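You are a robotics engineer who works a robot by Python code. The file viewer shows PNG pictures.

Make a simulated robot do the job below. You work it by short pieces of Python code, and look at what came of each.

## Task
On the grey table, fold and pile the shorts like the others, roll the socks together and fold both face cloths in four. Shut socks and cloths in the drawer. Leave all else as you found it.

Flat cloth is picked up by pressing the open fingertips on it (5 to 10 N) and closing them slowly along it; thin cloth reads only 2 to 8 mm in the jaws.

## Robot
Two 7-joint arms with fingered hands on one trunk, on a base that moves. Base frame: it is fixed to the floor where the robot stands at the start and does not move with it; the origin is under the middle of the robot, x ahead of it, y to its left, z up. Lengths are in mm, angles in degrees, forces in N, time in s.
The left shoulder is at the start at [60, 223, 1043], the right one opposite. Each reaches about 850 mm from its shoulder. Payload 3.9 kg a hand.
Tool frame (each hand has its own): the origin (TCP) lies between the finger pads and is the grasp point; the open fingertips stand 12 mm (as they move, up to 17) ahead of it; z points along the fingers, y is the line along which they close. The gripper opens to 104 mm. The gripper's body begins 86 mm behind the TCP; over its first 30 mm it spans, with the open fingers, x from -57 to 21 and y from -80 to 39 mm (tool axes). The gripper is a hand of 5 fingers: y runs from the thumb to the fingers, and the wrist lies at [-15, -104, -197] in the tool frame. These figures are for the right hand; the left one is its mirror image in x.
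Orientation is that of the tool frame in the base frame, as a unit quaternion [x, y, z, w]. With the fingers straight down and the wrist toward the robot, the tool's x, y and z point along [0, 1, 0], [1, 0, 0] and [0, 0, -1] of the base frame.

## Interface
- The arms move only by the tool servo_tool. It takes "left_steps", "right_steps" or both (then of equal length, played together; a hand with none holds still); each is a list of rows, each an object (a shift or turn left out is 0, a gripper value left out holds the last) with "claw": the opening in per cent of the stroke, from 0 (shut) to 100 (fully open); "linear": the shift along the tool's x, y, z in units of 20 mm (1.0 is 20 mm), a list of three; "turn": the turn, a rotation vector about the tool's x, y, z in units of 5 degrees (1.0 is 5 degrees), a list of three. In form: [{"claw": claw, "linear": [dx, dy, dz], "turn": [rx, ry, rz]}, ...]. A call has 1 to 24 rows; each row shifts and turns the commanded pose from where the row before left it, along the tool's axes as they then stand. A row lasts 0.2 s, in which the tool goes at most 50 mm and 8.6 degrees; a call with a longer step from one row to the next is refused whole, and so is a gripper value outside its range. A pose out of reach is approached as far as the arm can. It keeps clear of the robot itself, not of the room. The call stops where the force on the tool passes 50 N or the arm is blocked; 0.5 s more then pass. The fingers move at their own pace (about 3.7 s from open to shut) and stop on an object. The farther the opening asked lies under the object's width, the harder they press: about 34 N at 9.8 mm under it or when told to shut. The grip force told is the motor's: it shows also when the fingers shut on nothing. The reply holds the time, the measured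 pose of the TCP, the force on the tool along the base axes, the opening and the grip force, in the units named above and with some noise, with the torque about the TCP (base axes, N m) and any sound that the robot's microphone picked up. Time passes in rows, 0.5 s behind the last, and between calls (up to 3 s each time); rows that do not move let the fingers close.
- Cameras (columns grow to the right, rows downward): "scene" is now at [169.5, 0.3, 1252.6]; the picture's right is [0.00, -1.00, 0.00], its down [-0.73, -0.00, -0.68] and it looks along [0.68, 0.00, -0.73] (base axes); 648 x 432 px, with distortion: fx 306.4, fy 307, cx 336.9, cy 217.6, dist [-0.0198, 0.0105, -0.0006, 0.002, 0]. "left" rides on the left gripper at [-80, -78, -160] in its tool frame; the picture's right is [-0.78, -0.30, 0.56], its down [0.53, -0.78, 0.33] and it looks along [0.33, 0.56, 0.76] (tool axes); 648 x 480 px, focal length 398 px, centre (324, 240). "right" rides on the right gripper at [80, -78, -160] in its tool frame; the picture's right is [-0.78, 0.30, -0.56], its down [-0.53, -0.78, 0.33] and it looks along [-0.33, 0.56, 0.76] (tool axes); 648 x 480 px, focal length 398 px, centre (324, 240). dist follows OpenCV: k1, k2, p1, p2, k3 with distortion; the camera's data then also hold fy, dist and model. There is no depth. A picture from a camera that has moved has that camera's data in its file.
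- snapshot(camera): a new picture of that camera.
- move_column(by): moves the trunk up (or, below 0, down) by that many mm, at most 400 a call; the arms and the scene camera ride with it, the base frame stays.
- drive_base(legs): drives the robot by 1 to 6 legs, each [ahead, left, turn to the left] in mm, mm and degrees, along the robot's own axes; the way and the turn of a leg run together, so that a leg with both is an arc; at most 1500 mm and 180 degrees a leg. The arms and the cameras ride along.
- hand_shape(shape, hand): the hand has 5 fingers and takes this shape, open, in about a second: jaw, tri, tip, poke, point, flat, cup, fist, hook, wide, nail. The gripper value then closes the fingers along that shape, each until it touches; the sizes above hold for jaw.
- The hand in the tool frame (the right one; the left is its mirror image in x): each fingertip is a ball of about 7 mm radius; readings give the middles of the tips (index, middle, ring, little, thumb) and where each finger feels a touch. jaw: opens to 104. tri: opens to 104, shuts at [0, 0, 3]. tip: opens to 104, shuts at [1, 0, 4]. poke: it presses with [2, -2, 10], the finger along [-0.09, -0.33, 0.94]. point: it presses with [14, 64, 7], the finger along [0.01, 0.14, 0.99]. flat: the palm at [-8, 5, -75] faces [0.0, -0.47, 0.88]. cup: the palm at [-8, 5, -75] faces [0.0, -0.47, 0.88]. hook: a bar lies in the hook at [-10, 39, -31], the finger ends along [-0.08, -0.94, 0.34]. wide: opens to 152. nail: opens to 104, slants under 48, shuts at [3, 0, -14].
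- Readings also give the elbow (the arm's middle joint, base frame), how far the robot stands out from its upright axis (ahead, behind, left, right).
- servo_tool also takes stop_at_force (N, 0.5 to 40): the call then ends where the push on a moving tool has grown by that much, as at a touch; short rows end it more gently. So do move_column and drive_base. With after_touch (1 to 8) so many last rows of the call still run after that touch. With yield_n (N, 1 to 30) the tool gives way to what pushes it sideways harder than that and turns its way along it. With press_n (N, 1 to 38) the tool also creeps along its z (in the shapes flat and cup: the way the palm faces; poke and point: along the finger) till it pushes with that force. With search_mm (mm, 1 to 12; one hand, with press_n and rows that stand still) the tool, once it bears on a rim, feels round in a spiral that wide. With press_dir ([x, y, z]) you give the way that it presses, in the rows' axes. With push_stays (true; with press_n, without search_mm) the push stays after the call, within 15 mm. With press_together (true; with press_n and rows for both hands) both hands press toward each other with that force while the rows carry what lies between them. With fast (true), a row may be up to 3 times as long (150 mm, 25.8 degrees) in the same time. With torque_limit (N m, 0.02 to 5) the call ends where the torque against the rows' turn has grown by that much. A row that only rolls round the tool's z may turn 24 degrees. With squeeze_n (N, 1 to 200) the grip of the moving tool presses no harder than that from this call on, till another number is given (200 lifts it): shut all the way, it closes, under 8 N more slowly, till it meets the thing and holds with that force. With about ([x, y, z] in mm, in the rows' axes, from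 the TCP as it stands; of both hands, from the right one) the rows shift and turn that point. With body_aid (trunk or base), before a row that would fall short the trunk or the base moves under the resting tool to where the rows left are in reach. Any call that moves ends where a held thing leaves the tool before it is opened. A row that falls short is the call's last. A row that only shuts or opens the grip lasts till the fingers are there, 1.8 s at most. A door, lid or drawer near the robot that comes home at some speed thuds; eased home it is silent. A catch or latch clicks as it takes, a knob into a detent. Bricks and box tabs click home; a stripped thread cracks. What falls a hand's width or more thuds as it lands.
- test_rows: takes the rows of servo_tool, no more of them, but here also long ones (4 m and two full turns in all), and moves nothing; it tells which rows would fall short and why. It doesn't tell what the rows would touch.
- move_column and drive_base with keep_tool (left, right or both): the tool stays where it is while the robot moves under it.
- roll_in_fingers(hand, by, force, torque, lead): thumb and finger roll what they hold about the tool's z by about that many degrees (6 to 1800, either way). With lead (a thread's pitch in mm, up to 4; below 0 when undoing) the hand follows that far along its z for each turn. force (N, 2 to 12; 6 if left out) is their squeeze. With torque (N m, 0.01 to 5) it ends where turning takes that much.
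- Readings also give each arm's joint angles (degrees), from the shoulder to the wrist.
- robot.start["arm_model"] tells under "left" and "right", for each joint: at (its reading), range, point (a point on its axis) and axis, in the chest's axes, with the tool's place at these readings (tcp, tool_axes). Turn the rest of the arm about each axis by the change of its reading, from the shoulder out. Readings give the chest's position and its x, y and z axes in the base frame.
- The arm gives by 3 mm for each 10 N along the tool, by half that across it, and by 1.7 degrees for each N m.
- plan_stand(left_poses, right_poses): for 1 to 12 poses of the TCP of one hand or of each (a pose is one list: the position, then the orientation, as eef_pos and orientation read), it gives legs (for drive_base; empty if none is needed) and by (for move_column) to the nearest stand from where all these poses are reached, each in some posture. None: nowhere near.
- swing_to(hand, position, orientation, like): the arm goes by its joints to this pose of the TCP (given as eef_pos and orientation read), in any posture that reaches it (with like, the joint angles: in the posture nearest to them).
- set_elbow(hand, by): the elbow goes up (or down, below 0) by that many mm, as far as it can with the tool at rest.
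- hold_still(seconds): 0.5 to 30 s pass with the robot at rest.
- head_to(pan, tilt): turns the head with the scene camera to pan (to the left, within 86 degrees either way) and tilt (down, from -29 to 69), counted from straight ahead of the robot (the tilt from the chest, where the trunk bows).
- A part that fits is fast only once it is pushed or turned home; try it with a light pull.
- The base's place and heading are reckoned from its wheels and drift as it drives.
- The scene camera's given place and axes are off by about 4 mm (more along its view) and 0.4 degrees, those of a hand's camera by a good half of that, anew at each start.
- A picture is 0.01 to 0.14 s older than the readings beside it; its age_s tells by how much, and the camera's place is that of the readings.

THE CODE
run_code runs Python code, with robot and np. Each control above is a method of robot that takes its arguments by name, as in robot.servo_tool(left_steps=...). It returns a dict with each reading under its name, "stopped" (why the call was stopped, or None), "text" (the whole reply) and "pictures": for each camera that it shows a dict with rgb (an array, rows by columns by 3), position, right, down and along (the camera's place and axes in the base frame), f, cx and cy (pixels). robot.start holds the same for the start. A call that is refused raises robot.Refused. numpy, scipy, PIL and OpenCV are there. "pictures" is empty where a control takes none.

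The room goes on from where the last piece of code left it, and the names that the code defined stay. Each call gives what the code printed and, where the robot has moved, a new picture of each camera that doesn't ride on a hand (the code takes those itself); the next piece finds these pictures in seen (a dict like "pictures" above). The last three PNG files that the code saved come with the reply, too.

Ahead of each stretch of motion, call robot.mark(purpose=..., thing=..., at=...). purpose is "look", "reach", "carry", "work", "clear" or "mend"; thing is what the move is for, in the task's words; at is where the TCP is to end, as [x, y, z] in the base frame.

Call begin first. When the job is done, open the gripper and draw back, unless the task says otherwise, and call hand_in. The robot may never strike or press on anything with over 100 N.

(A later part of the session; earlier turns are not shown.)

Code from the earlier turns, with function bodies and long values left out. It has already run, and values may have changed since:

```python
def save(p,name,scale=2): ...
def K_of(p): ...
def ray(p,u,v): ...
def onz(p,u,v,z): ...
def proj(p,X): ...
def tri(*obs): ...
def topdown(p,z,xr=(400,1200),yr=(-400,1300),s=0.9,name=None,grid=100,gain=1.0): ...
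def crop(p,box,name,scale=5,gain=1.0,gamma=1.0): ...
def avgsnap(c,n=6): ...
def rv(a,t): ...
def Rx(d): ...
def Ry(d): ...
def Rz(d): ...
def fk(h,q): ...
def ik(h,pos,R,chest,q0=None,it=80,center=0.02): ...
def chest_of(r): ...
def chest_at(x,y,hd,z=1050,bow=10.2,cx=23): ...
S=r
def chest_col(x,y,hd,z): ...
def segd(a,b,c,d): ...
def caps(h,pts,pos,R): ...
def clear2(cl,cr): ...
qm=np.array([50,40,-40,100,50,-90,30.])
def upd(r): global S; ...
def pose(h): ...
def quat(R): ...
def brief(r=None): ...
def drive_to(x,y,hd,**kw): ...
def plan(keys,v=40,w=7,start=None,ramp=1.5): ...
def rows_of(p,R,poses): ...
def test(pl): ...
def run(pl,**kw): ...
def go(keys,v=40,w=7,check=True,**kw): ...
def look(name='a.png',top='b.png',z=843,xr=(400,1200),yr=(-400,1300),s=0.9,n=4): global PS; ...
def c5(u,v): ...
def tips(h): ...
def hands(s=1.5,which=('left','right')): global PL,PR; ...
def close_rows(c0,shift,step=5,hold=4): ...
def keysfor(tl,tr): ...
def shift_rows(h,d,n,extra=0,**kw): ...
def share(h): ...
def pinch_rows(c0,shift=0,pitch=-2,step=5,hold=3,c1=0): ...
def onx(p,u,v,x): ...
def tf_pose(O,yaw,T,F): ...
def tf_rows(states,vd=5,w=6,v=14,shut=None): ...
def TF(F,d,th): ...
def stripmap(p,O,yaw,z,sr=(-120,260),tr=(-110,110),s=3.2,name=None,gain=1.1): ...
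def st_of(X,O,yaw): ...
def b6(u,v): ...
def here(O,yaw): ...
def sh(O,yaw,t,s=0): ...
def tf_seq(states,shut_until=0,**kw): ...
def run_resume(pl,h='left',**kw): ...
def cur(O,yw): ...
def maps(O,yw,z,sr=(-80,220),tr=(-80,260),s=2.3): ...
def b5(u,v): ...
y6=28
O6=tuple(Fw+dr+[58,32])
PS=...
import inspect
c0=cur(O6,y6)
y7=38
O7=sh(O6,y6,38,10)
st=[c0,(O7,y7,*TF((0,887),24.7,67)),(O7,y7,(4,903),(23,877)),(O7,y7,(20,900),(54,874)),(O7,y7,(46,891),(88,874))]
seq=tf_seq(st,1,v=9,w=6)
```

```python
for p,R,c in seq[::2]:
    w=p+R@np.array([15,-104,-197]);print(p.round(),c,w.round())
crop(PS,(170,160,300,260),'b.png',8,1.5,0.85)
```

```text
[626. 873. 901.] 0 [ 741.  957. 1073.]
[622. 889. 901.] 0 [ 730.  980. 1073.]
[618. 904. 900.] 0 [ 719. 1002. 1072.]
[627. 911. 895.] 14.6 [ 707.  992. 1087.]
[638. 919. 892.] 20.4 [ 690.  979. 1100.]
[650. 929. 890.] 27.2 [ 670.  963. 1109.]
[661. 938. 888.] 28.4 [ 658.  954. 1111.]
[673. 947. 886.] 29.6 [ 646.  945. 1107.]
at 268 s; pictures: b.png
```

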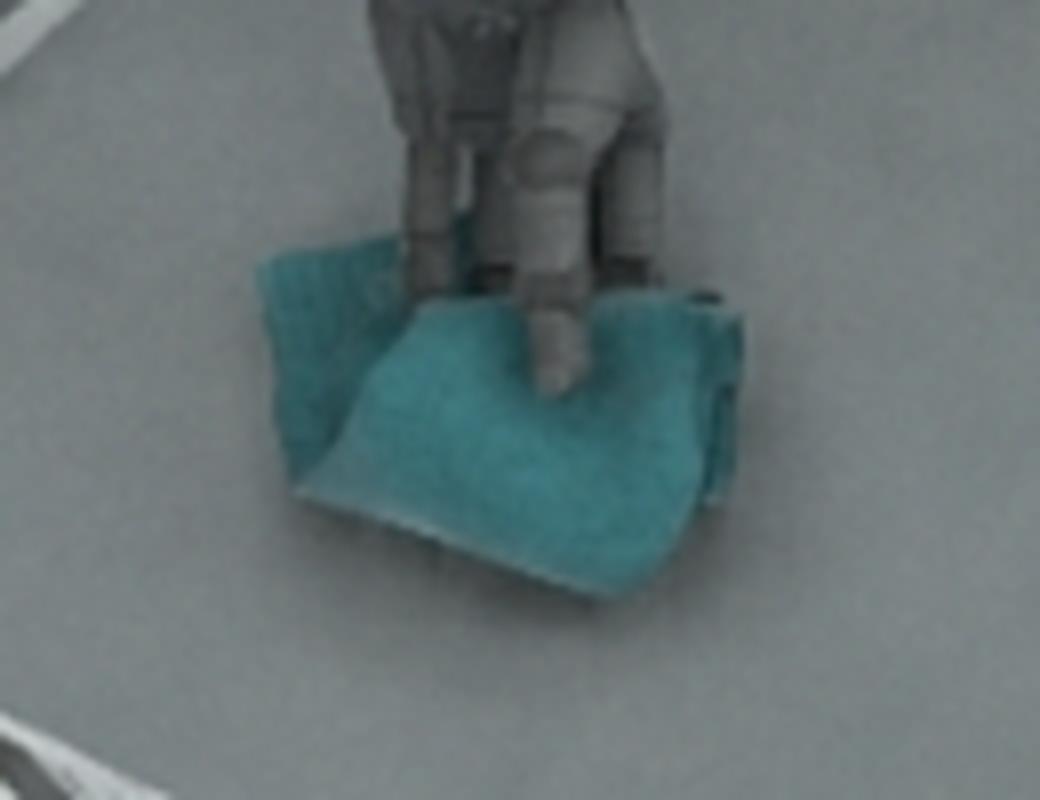

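```python
robot.mark(purpose='work',thing='socks',at=[673,947,886])
seg=tf_seq(st[:2],1,v=9,w=6)
r=run_resume({'left':seg});brief(r)
look('b.png',None);hands(1.5,('left',));maps(O7,y7,862,(-140,200),(-160,160),2.3)
crop(PS,(150,150,280,250),'b.png',8,1.5,0.85)
```

```text
t 269.2 stopped: None base [274.1, 458.8, 13.0] chest [247.8, 453.8, 1257.3]
  left [616.4, 904.1, 899.9] F [0.2, 3.4, -1.9] open 10.4 grip 12.3 q [65, 37, -70, 38, 86, -105, 24] elb [438.0, 914.0, 1147.0]
  right [763.6, 190.8, 1009.6] F [0.2, 0.0, -0.2] open 61.2 grip 0.1 q [-45, 89, 32, 124, 52, -40, 36] elb [425.0, -70.0, 1250.0]
   left joints allow a turn about the tool's z of : [40.0, -40.0]
at 269 s; pictures: scene, c.png, a.png, b.png
```

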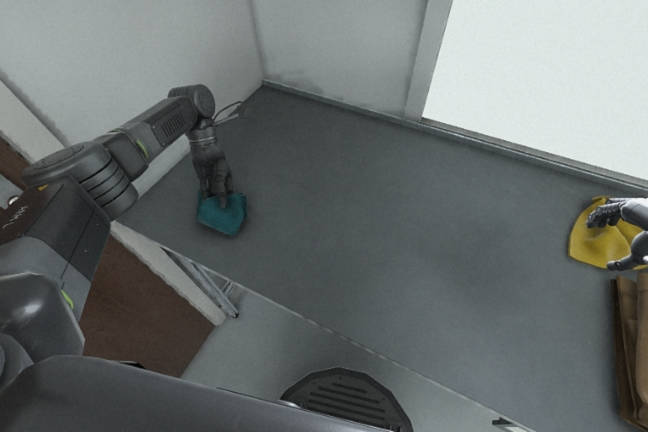

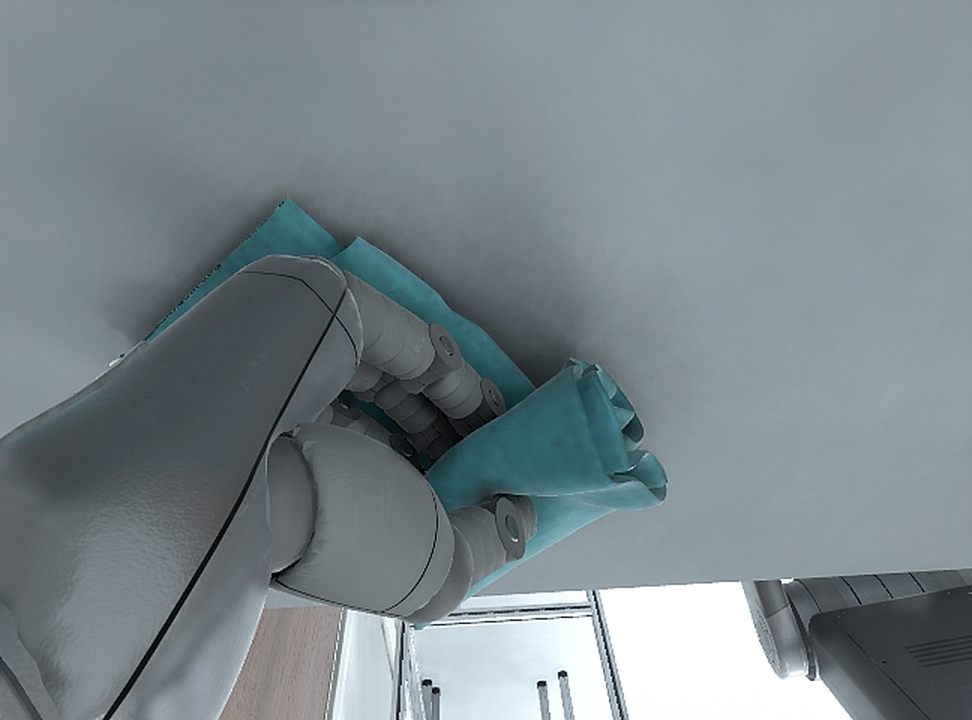

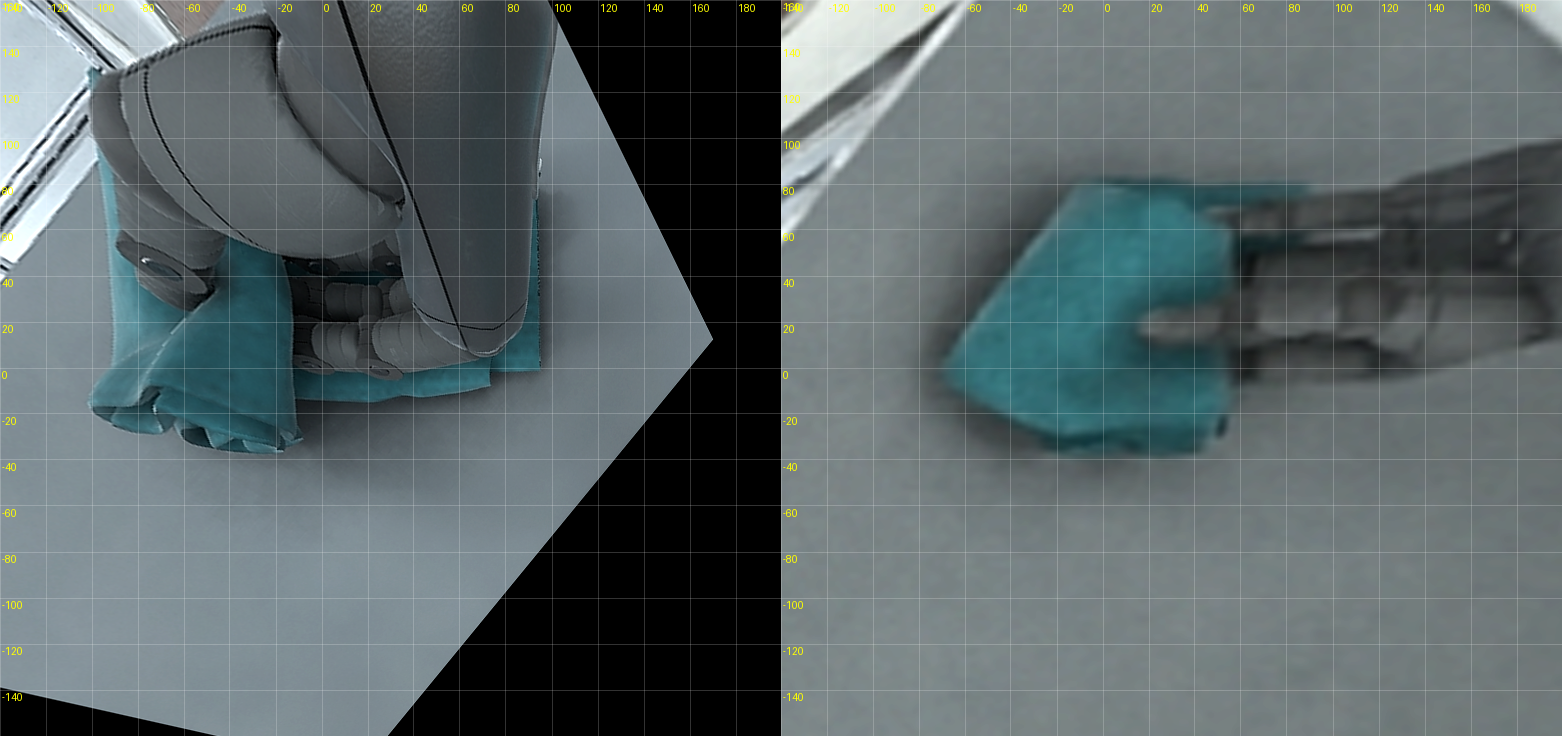

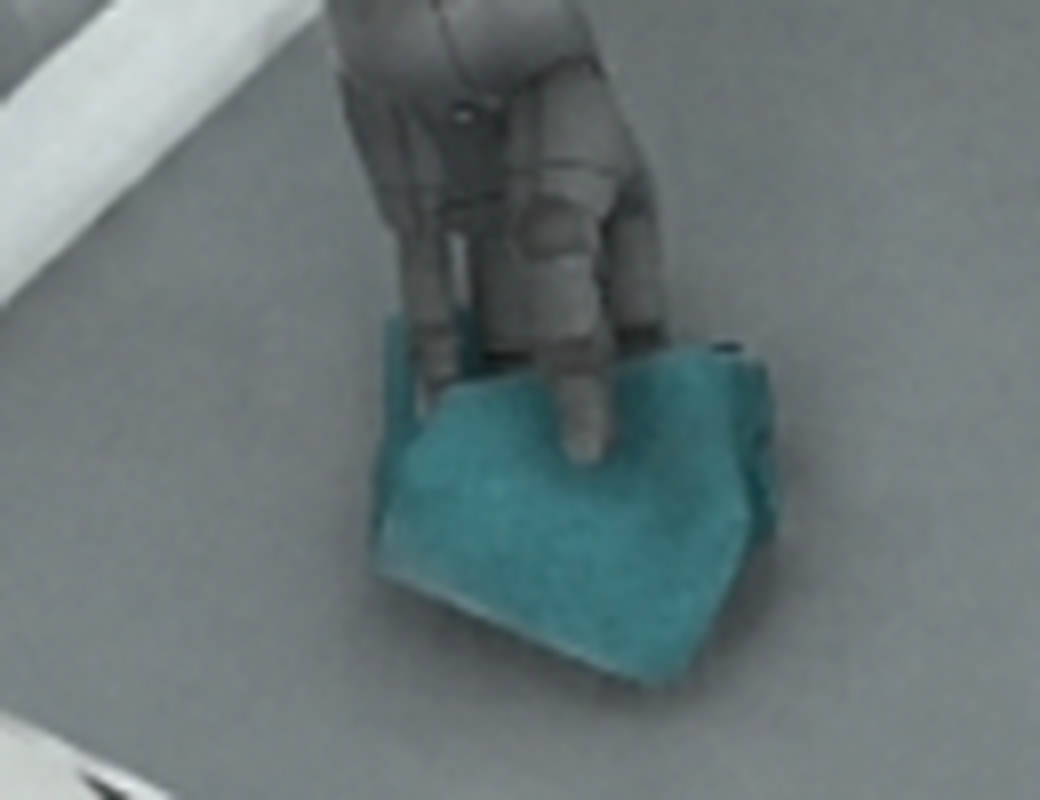

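```python
O8=sh(O7,y7,12,0)
st=[cur(O7,y7),(O8,y7,(4,903),(23,877)),(O8,y7,(20,900),(54,874)),(O8,y7,(46,891),(88,874)),(O8,y7,(32,922),(86,914)),(O8,y7,(-22,920),(72,920))]
seq=tf_seq(st,0,v=9,w=6);print(len(seq),test({'left':seq}))
r=run_resume({'left':seq});brief(r)
look('b.png',None);hands(1.5,('left',));maps(O8,y7,866,(-140,200),(-160,160),2.3)
crop(PS,(150,140,280,240),'b.png',8,1.5,0.85)
```

```text
23 every row is in reach
t 275.0 stopped: None base [274.1, 458.8, 13.0] chest [246.8, 453.7, 1256.2]
  left [632.1, 929.0, 923.4] F [0.0, -0.4, 0.0] open 78.8 grip 0.0 q [52, 70, -70, 112, 36, -67, 77] elb [269.0, 998.0, 1183.0]
  right [762.8, 190.7, 1009.9] F [0.4, -0.1, -0.1] open 61.2 grip 0.0 q [-45, 89, 32, 124, 53, -40, 36] elb [425.0, -70.0, 1249.0]
   left joints allow a turn about the tool's z of : [210.0, -120.0]
at 275 s; pictures: scene, c.png, a.png, b.png
```

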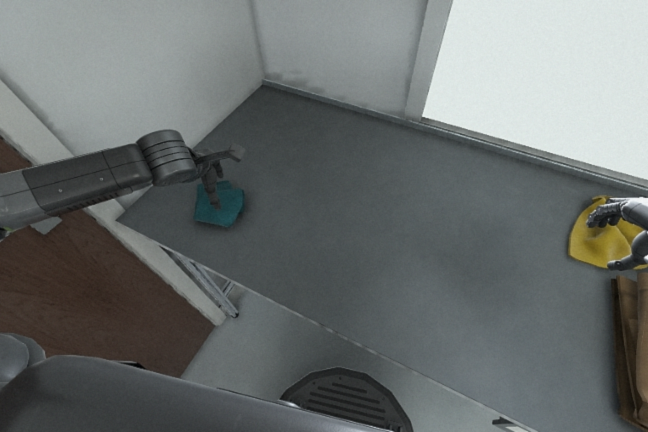

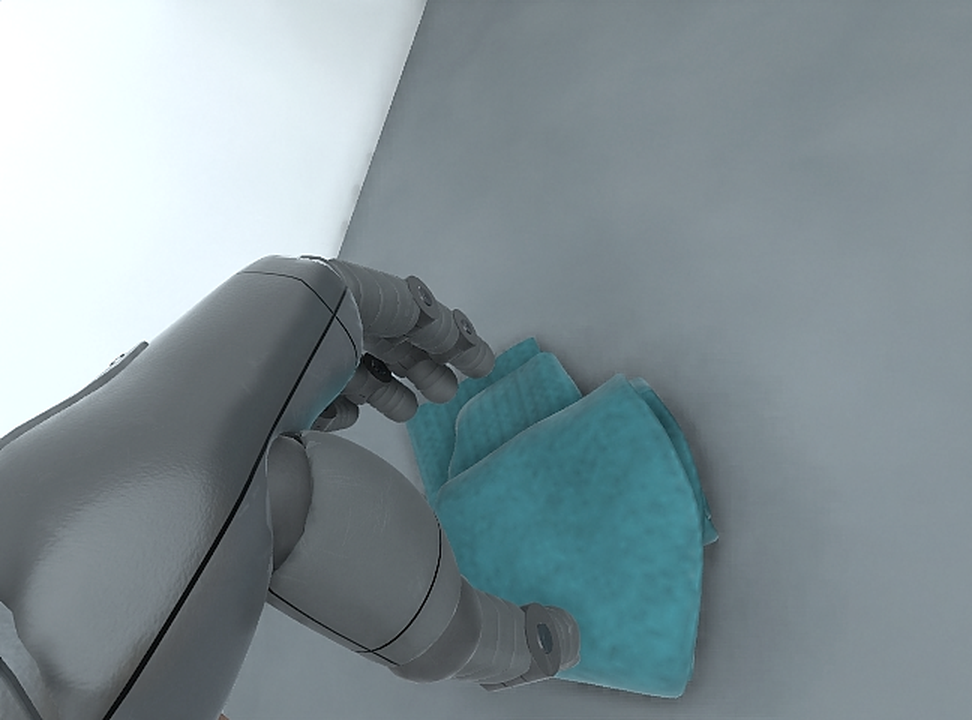

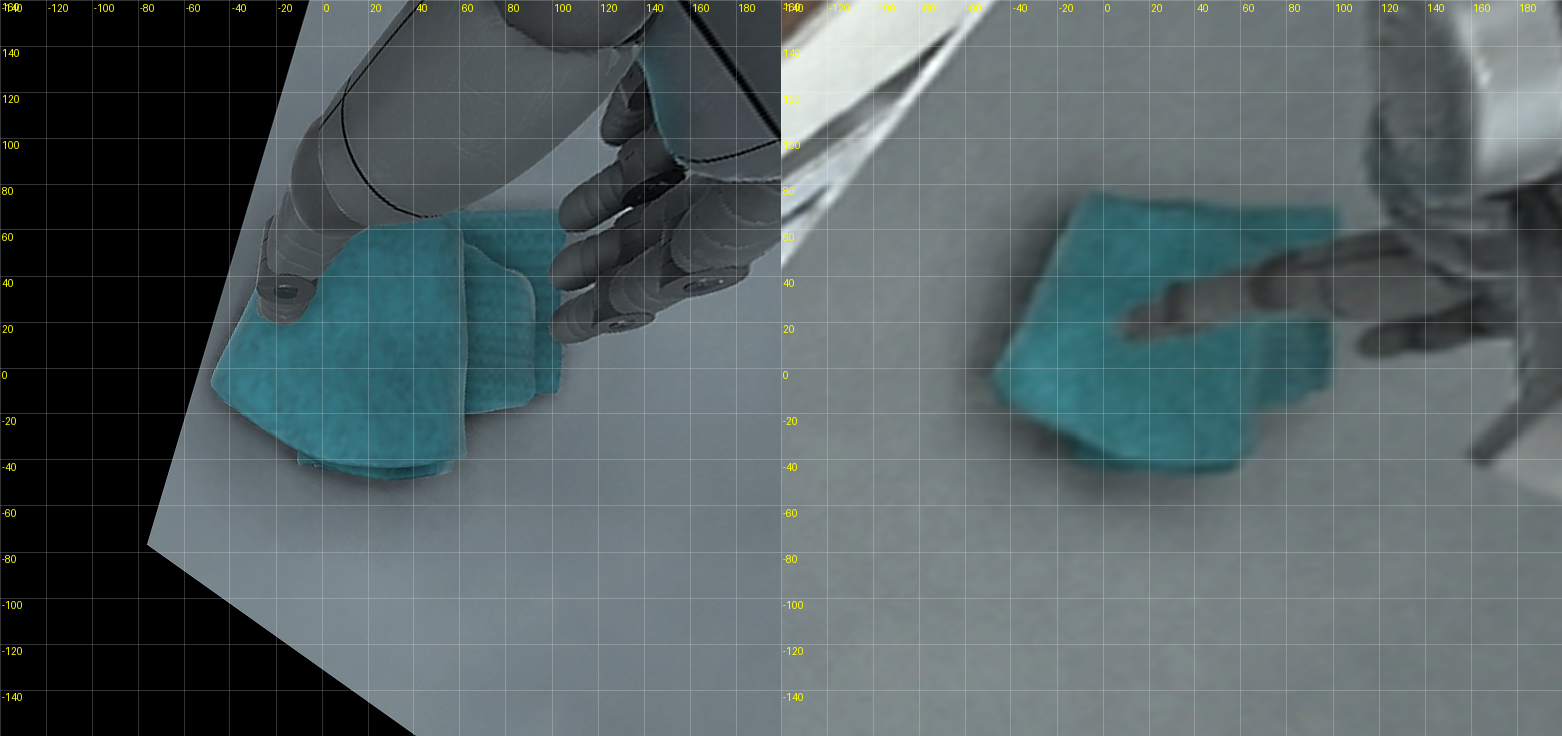

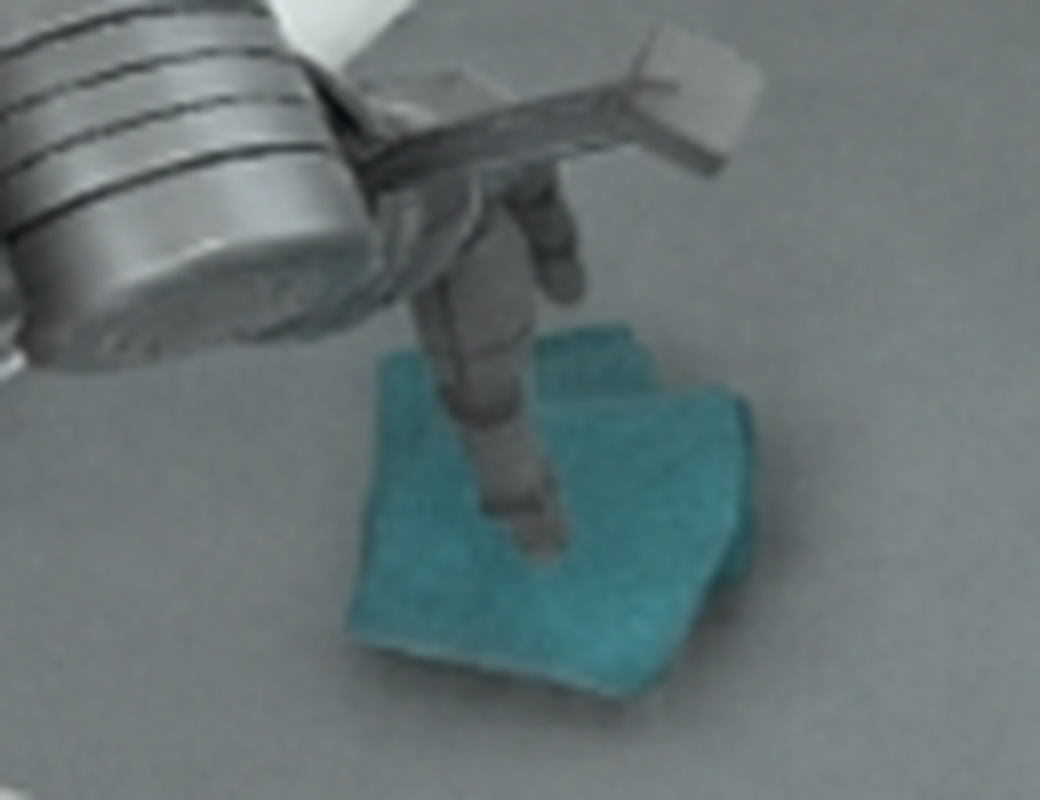

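```python
def b8(u,v): return 150+u/8-0.44,140+v/8-0.44
for nm,a,b in (('rear right',(683,695),(628,697)),('front right top',(622,375),(728,388)),('core rear right',(718,540),(738,580)),('cuff right',(533,337),(628,324))):
    X,e=tri((PL,a[0]/1.5,a[1]/1.5),(PS,*b8(*b)));print(nm,st_of(X,O8,y7),e)
crop(PL,(250,200,500,480),'c.png',4,1.2,0.9)
print(O8,y7)
```

```text
rear right [-48.7  -6.1 865.3] [1.4, 1.4]
front right top [ 58.1 -39.8 871. ] [0.1, 0.1]
core rear right [-10.6 -38.9 861.9] [1.6, 1.6]
cuff right [113.7  -4.8 849.1] [0.6, 0.6]
(np.float64(611.6554041389153), np.float64(914.1011856757134)) 38
at 275 s; pictures: c.png
```

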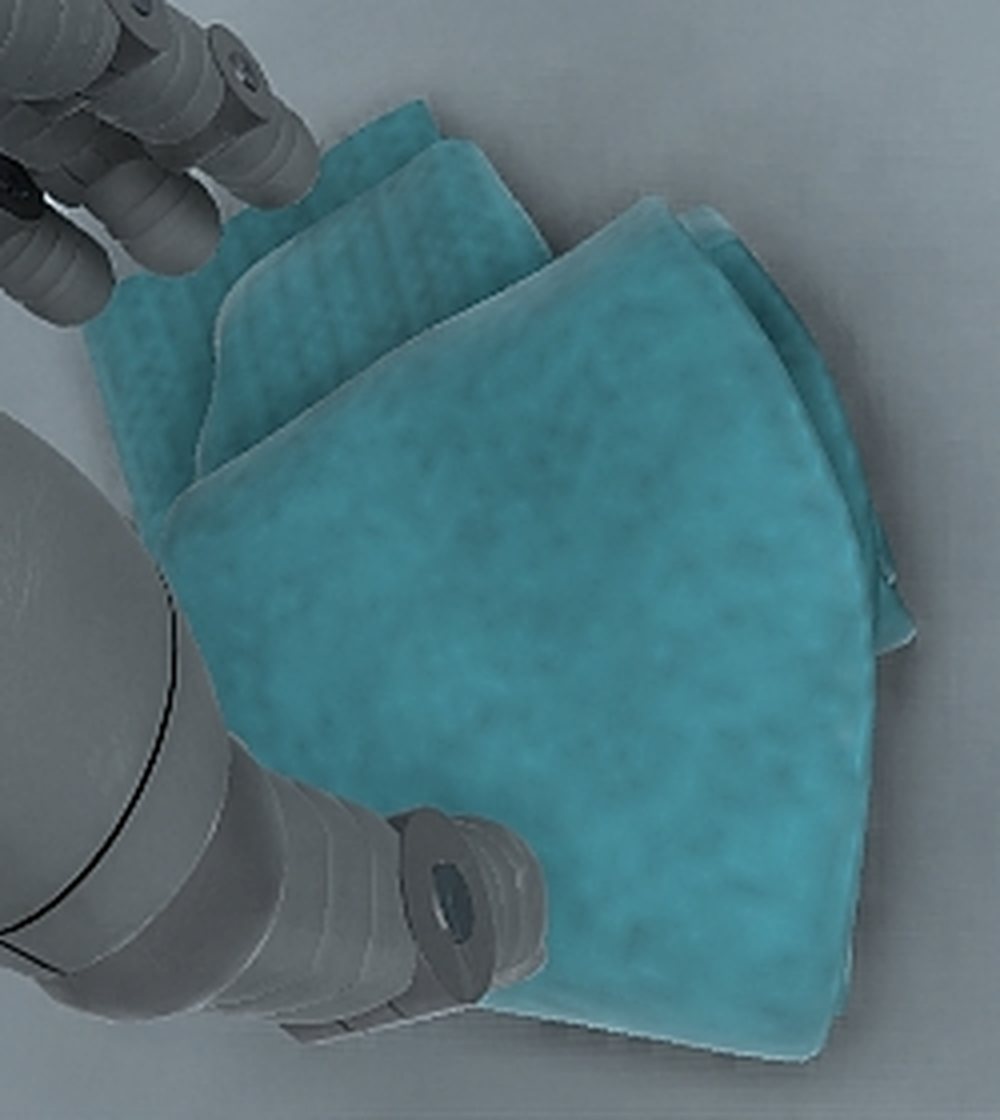

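```python
y9=32;O9=sh(O8,y7,7)
st=[cur(O8,y7),(O9,y9,(-63,897),(22,906)),(O9,y9,(-62,863),(22,878)),(O9,y9,(-8,862.5),(23,875))]
sq=tf_seq(st,0,v=9,w=4,vd=4.5);sq+=[(sq[-1][0],sq[-1][1],0)]*3
t=test({'left':sq});print(len(sq),t)
if not isinstance(t,dict):
    robot.mark(purpose='work',thing='socks: roll',at=sq[-1][0].round().tolist())
    r=run_resume({'left':sq},squeeze_n=12);brief();print(share('left'),here(O9,y9),S.get('left_touch'))
    hands(1.5,('left',))
    PS=avgsnap('scene',4);crop(PS,(150,140,280,240),'b.png',8,1.5,0.85);maps(O9,y9,866,(-140,200),(-160,160),2.3)
```

```text
25 every row is in reach
t 281.3 stopped: None base [274.1, 458.8, 13.0] chest [245.1, 452.0, 1256.3]
  left [613.0, 922.5, 874.8] F [-1.4, -0.9, 11.9] open 18.0 grip 12.0 q [36, 72, -77, 116, -11, -60, 105] elb [240.0, 994.0, 1162.0]
  right [761.4, 189.4, 1010.3] F [0.4, -0.1, -0.1] open 61.2 grip 0.0 q [-45, 89, 32, 124, 53, -40, 36] elb [425.0, -70.0, 1249.0]
   left joints allow a turn about the tool's z of : [60.0, -110.0]
[7. 7. 2.] (array([-7.000e-01, -1.400e+00,  8.712e+02]), array([ 22.9,   2.2, 877.8])) None
at 285 s; pictures: scene, c.png, b.png, a.png
```

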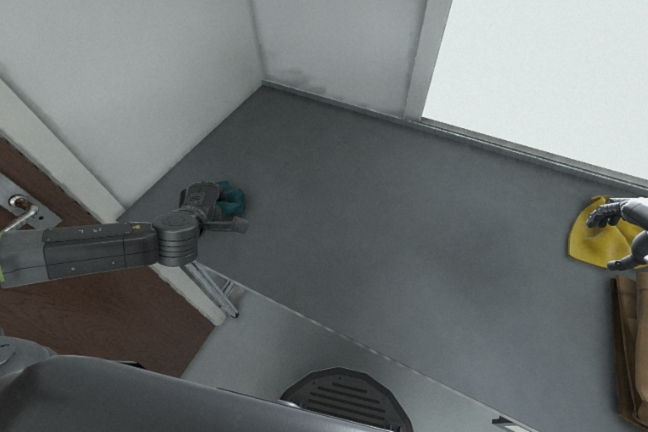

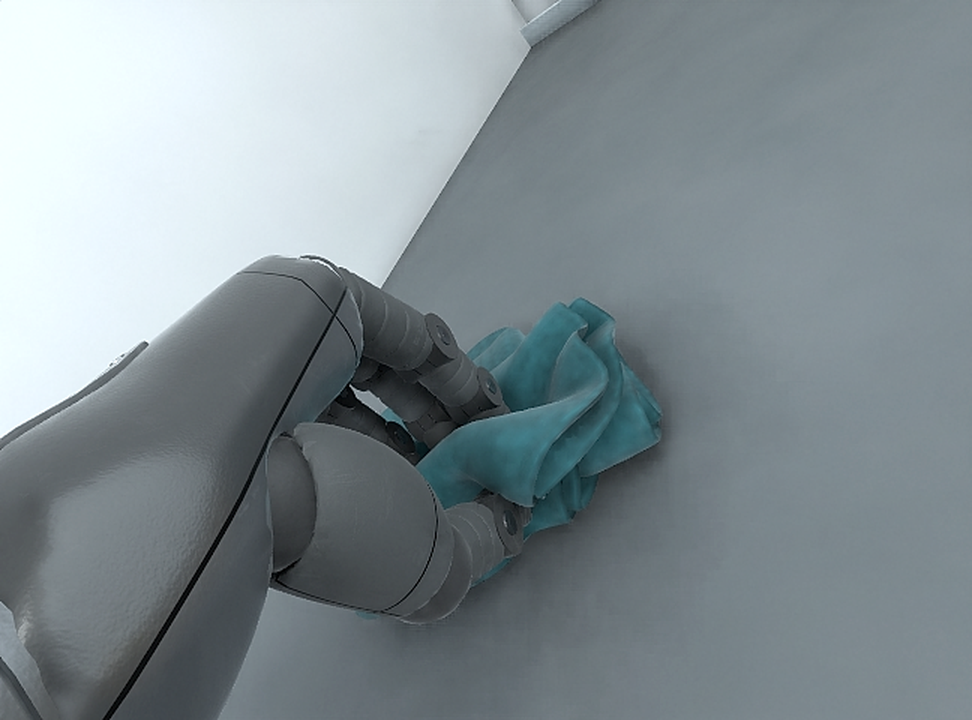

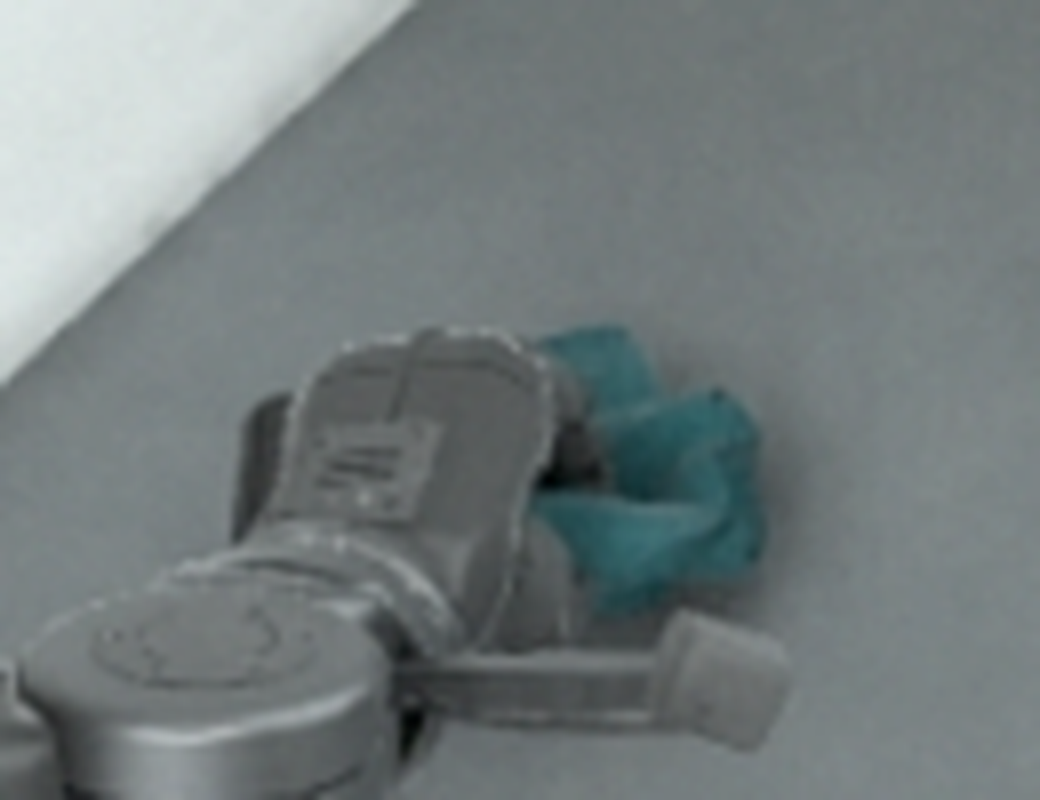

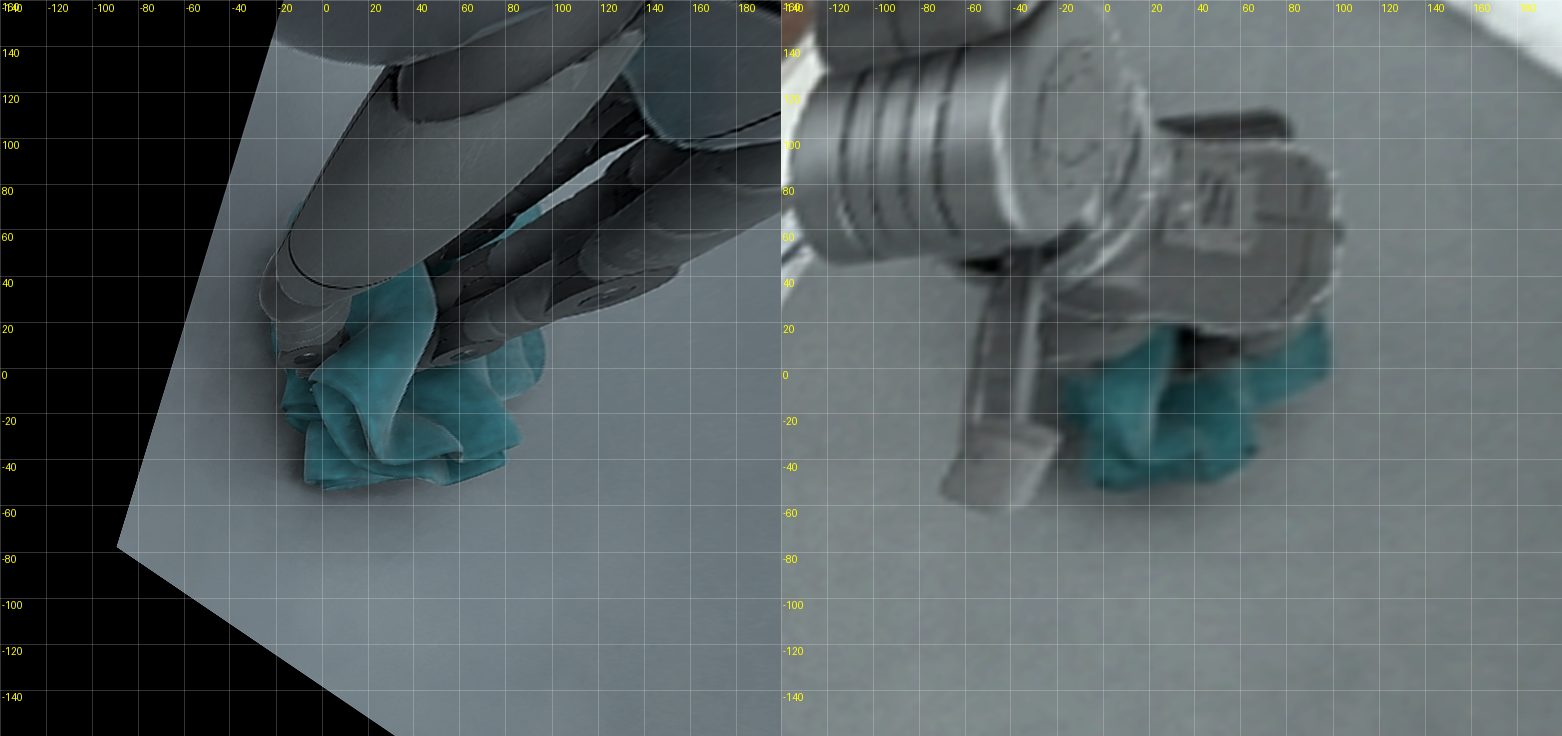

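```python
print(S['text'])
PL=avgsnap('left',4);crop(PL,(230,180,470,430),'c.png',4.5,1.35,0.85)
```

```text
t: 281.3
left_eef_pos: [613.0, 922.5, 874.8]
left_orientation: [0.475, 0.859, 0.166, 0.094]
left_force: [-1.4, -0.9, 11.9]
left_moment: [0.11, -0.03, 0.04]
left_opening: 18.0
left_finger_force: 12.0
left_shape: jaw
left_fingertips: [[-6.0, 16.2, 4.0], [11.5, 16.8, 2.8], [28.1, 12.7, 0.0], [42.0, 13.0, -12.4], [-0.8, -7.8, 0.7]]
left_joint angles: [36.4, 71.9, -77.2, 116.1, -11.3, -60.0, 104.8]
left_elbow: [240.0, 994.0, 1162.0]
right_eef_pos: [761.4, 189.4, 1010.3]
right_orientation: [0.532, 0.842, 0.047, 0.074]
right_force: [0.4, -0.1, -0.1]
right_moment: [0.02, 0.05, 0.01]
right_opening: 61.2
right_finger_force: 0.0
right_shape: jaw
right_fingertips: [[6.1, 37.1, 3.6], [-10.6, 37.5, 3.5], [-27.6, 38.0, 1.3], [-41.7, 39.6, -11.9], [0.6, -38.4, 3.8]]
right_joint angles: [-45.2, 89.1, 31.9, 123.7, 52.6, -40.0, 35.9]
right_elbow: [425.0, -70.0, 1249.0]
left joints allow a turn about the tool's z of: [60.0, -110.0]
trunk travel left (down, up): [-371.0, 21.0]
robot x, y, heading: [274.1, 458.8, 13.0]
stands out: [480.0, 320.0, 600.0, 620.0]
chest position: [245.1, 452.0, 1256.3]
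chest axes: [[0.9745, 0.2245, -0.0006], [-0.2245, 0.9745, 0.0012], [0.0008, -0.001, 1.0]]
head pan, tilt: [12.0, 55.0]
at 289 s; pictures: c.png
```

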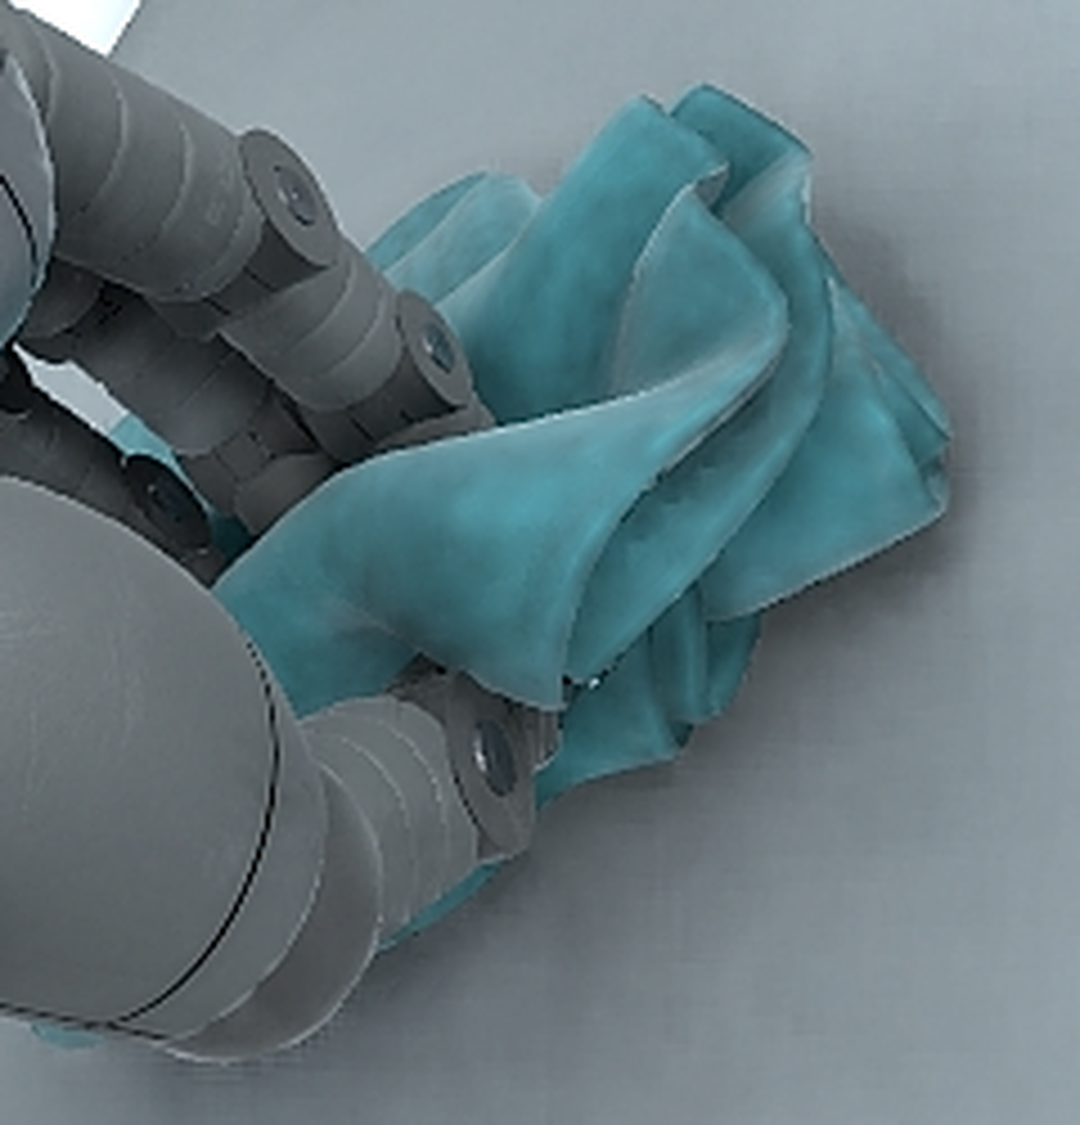

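```python
c=cur(O9,y9);print(c)
st=[c,(O9,y9,*TF((27,888),24.5,-8)),(O9,y9,*TF((36,894),24.5,8))]
sq=tf_seq(st,2,v=7,w=5);t=test({'left':sq});print(len(sq),t)
if not isinstance(t,dict):
    robot.mark(purpose='work',thing='socks: roll',at=sq[-1][0].round().tolist())
    r=run_resume({'left':sq});brief();print(here(O9,y9),S['left_fingertips'])
    PL=avgsnap('left',3);crop(PL,(230,180,490,460),'c.png',4,1.35,0.85)
    PS=avgsnap('scene',4);crop(PS,(150,140,280,240),'b.png',8,1.5,0.85);maps(O9,y9,866,(-140,200),(-160,160),2.3)
```

```text
((np.float64(607.6637253701756), np.float64(919.1084320932666)), 32, array([ -3.88434255, 866.96118266]), array([ 19.08434255, 876.23881734]))
7 every row is in reach
t 290.9 stopped: None base [274.1, 458.8, 13.0] chest [247.1, 453.6, 1256.3]
  left [628.0, 933.9, 892.2] F [0.1, -0.2, 0.4] open 10.8 grip 12.0 q [54, 69, -74, 103, 48, -61, 63] elb [280.0, 997.0, 1182.0]
  right [763.0, 190.7, 1009.9] F [0.2, 0.0, 0.3] open 61.2 grip 0.1 q [-45, 89, 32, 124, 53, -40, 36] elb [425.0, -70.0, 1249.0]
   left joints allow a turn about the tool's z of : [180.0, -140.0]
(array([ 1.480e+01, -3.000e-01,  8.915e+02]), array([ 37.3,   3.7, 886.5])) [[-6.2, 12.7, 4.3], [11.1, 13.2, 3.2], [27.9, 9.3, 1.2], [41.6, 9.6, -11.8], [-1.5, -10.0, 2.3]]
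at 292 s; pictures: scene, c.png, b.png, a.png
```

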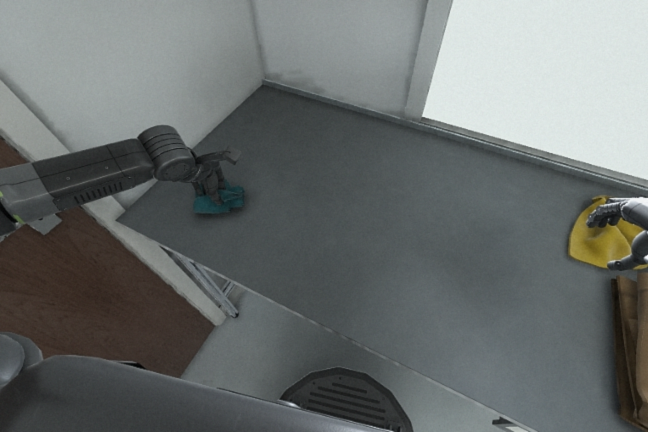

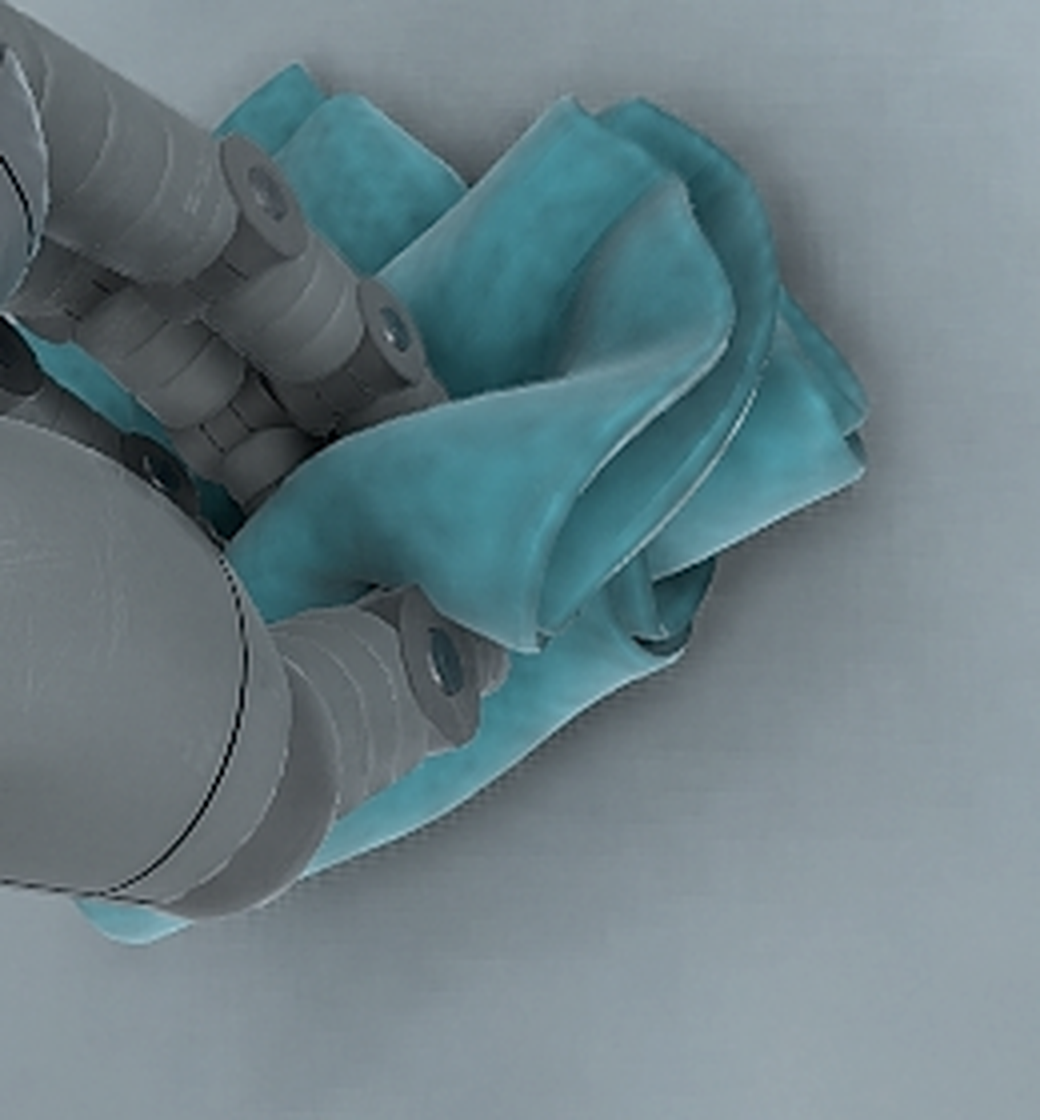

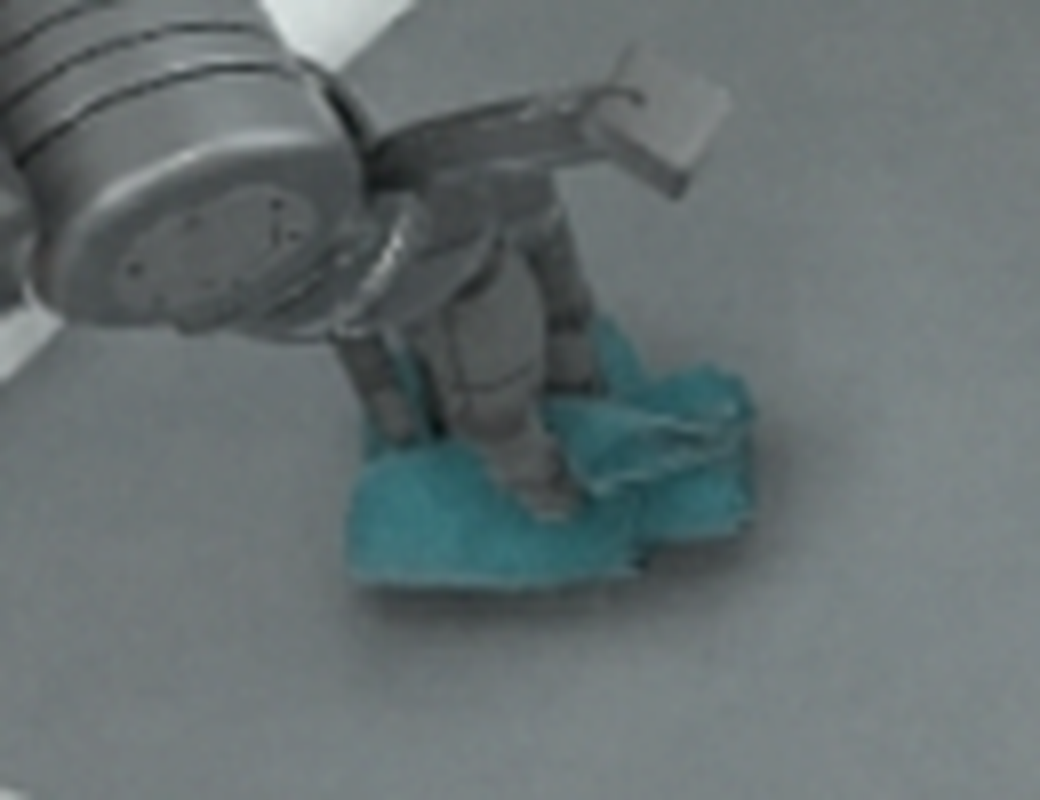

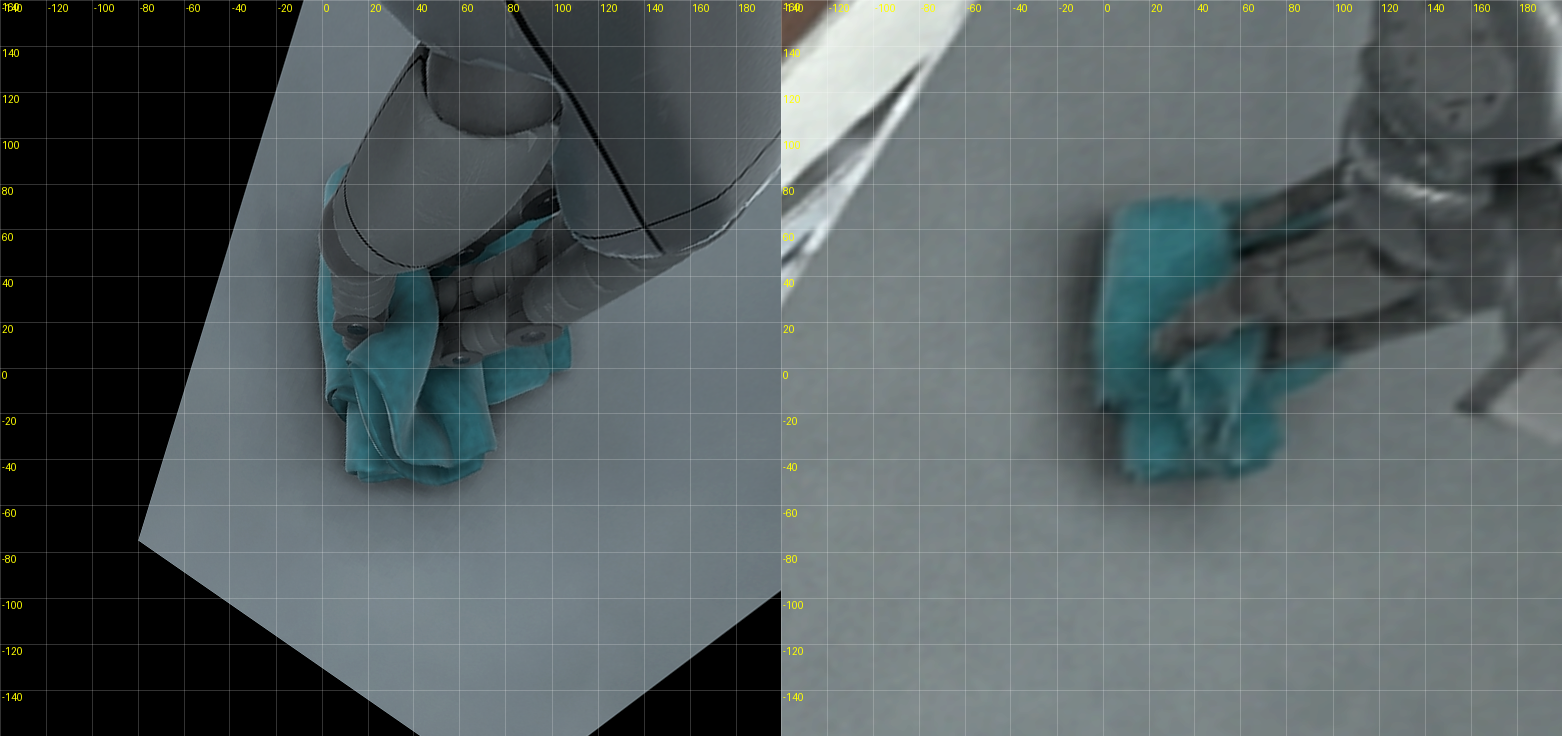

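```python
def c4(u,v): return 230+u/4-0.38,180+v/4-0.38
for nm,a,b in (('core rear right',(863,470),(740,530)),('wrap rear right',(680,655),(640,572)),('front right top',(570,97),(712,368)),('loop corner',(533,650),(595,495)),('wrap rear left',(135,942),(352,578))):
    X,e=tri((PL,*c4(*a)),(PS,*b8(*b)));print(nm,st_of(X,O9,y9),e)
```

```text
core rear right [ 10.8 -45.1 864.9] [0.5, 0.5]
wrap rear right [  2.3 -13.4 860.6] [1.6, 1.6]
front right top [ 72.8 -35.5 870. ] [0.7, 0.7]
loop corner [  4.5 -10.4 896.3] [1.7, 1.7]
wrap rear left [ -1.5  65.9 879.1] [3.2, 3.2]
at 292 s; pictures: none, as the robot has not moved
```

```python
O10=sh(O9,y9,3)
st=[cur(O9,y9),(O10,y9,(-22,894),(42,888)),(O10,y9,(-24,860.5),(44,881)),(O10,y9,(10,860),(44,879))]
sq=tf_seq(st,0,v=9,w=4.5,vd=5);sq+=[(sq[-1][0],sq[-1][1],c) for c in (16,8,0,0)]
t=test({'left':sq});print(len(sq),t,[s[2] for s in sq])
if not isinstance(t,dict):
    robot.mark(purpose='work',thing='socks: roll',at=sq[-1][0].round().tolist())
    r=run_resume({'left':sq},squeeze_n=12);brief();print(share('left'),here(O10,y9),S['left_fingertips'])
    PL=avgsnap('left',3);crop(PL,(230,180,490,460),'c.png',4,1.35,0.85)
    PS=avgsnap('scene',4);crop(PS,(150,140,280,240),'b.png',8,1.5,0.85);maps(O10,y9,866,(-140,200),(-160,160),2.3)
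```

```text
24 every row is in reach [13.5, 18.4, 23.3, 28.2, 33.1, 38.0, 42.9, 47.9, 49.2, 50.5, 51.8, 53.1, 54.3, 49.9, 45.5, 41.1, 36.7, 32.3, 27.9, 23.5, 16, 8, 0, 0]
t 297.9 stopped: None base [274.1, 458.8, 13.0] chest [246.1, 453.1, 1255.9]
  left [627.2, 934.3, 874.2] F [-0.9, -0.8, 4.7] open 17.3 grip 12.6 q [34, 70, -78, 113, -23, -61, 111] elb [243.0, 991.0, 1151.0]
  right [762.2, 190.3, 1010.1] F [0.1, -0.1, -0.1] open 61.2 grip 0.0 q [-45, 89, 32, 124, 53, -40, 36] elb [425.0, -70.0, 1248.0]
   left_mean force : [-0.87, -0.96, 4.29]
   right_mean force : [0.32, -0.1, -0.03]
   left joints allow a turn about the tool's z of : [320.0, -120.0]
[ 16. -15.  -5.] (array([ 15.3,  -2.7, 867.9]), array([4.220e+01, 7.000e-01, 8.792e+02])) [[-7.5, 18.1, 4.5], [11.1, 17.4, 4.1], [27.9, 14.5, 1.0], [42.3, 12.8, -11.9], [-1.7, -11.2, 0.9]]
at 298 s; pictures: scene, c.png, b.png, a.png
```

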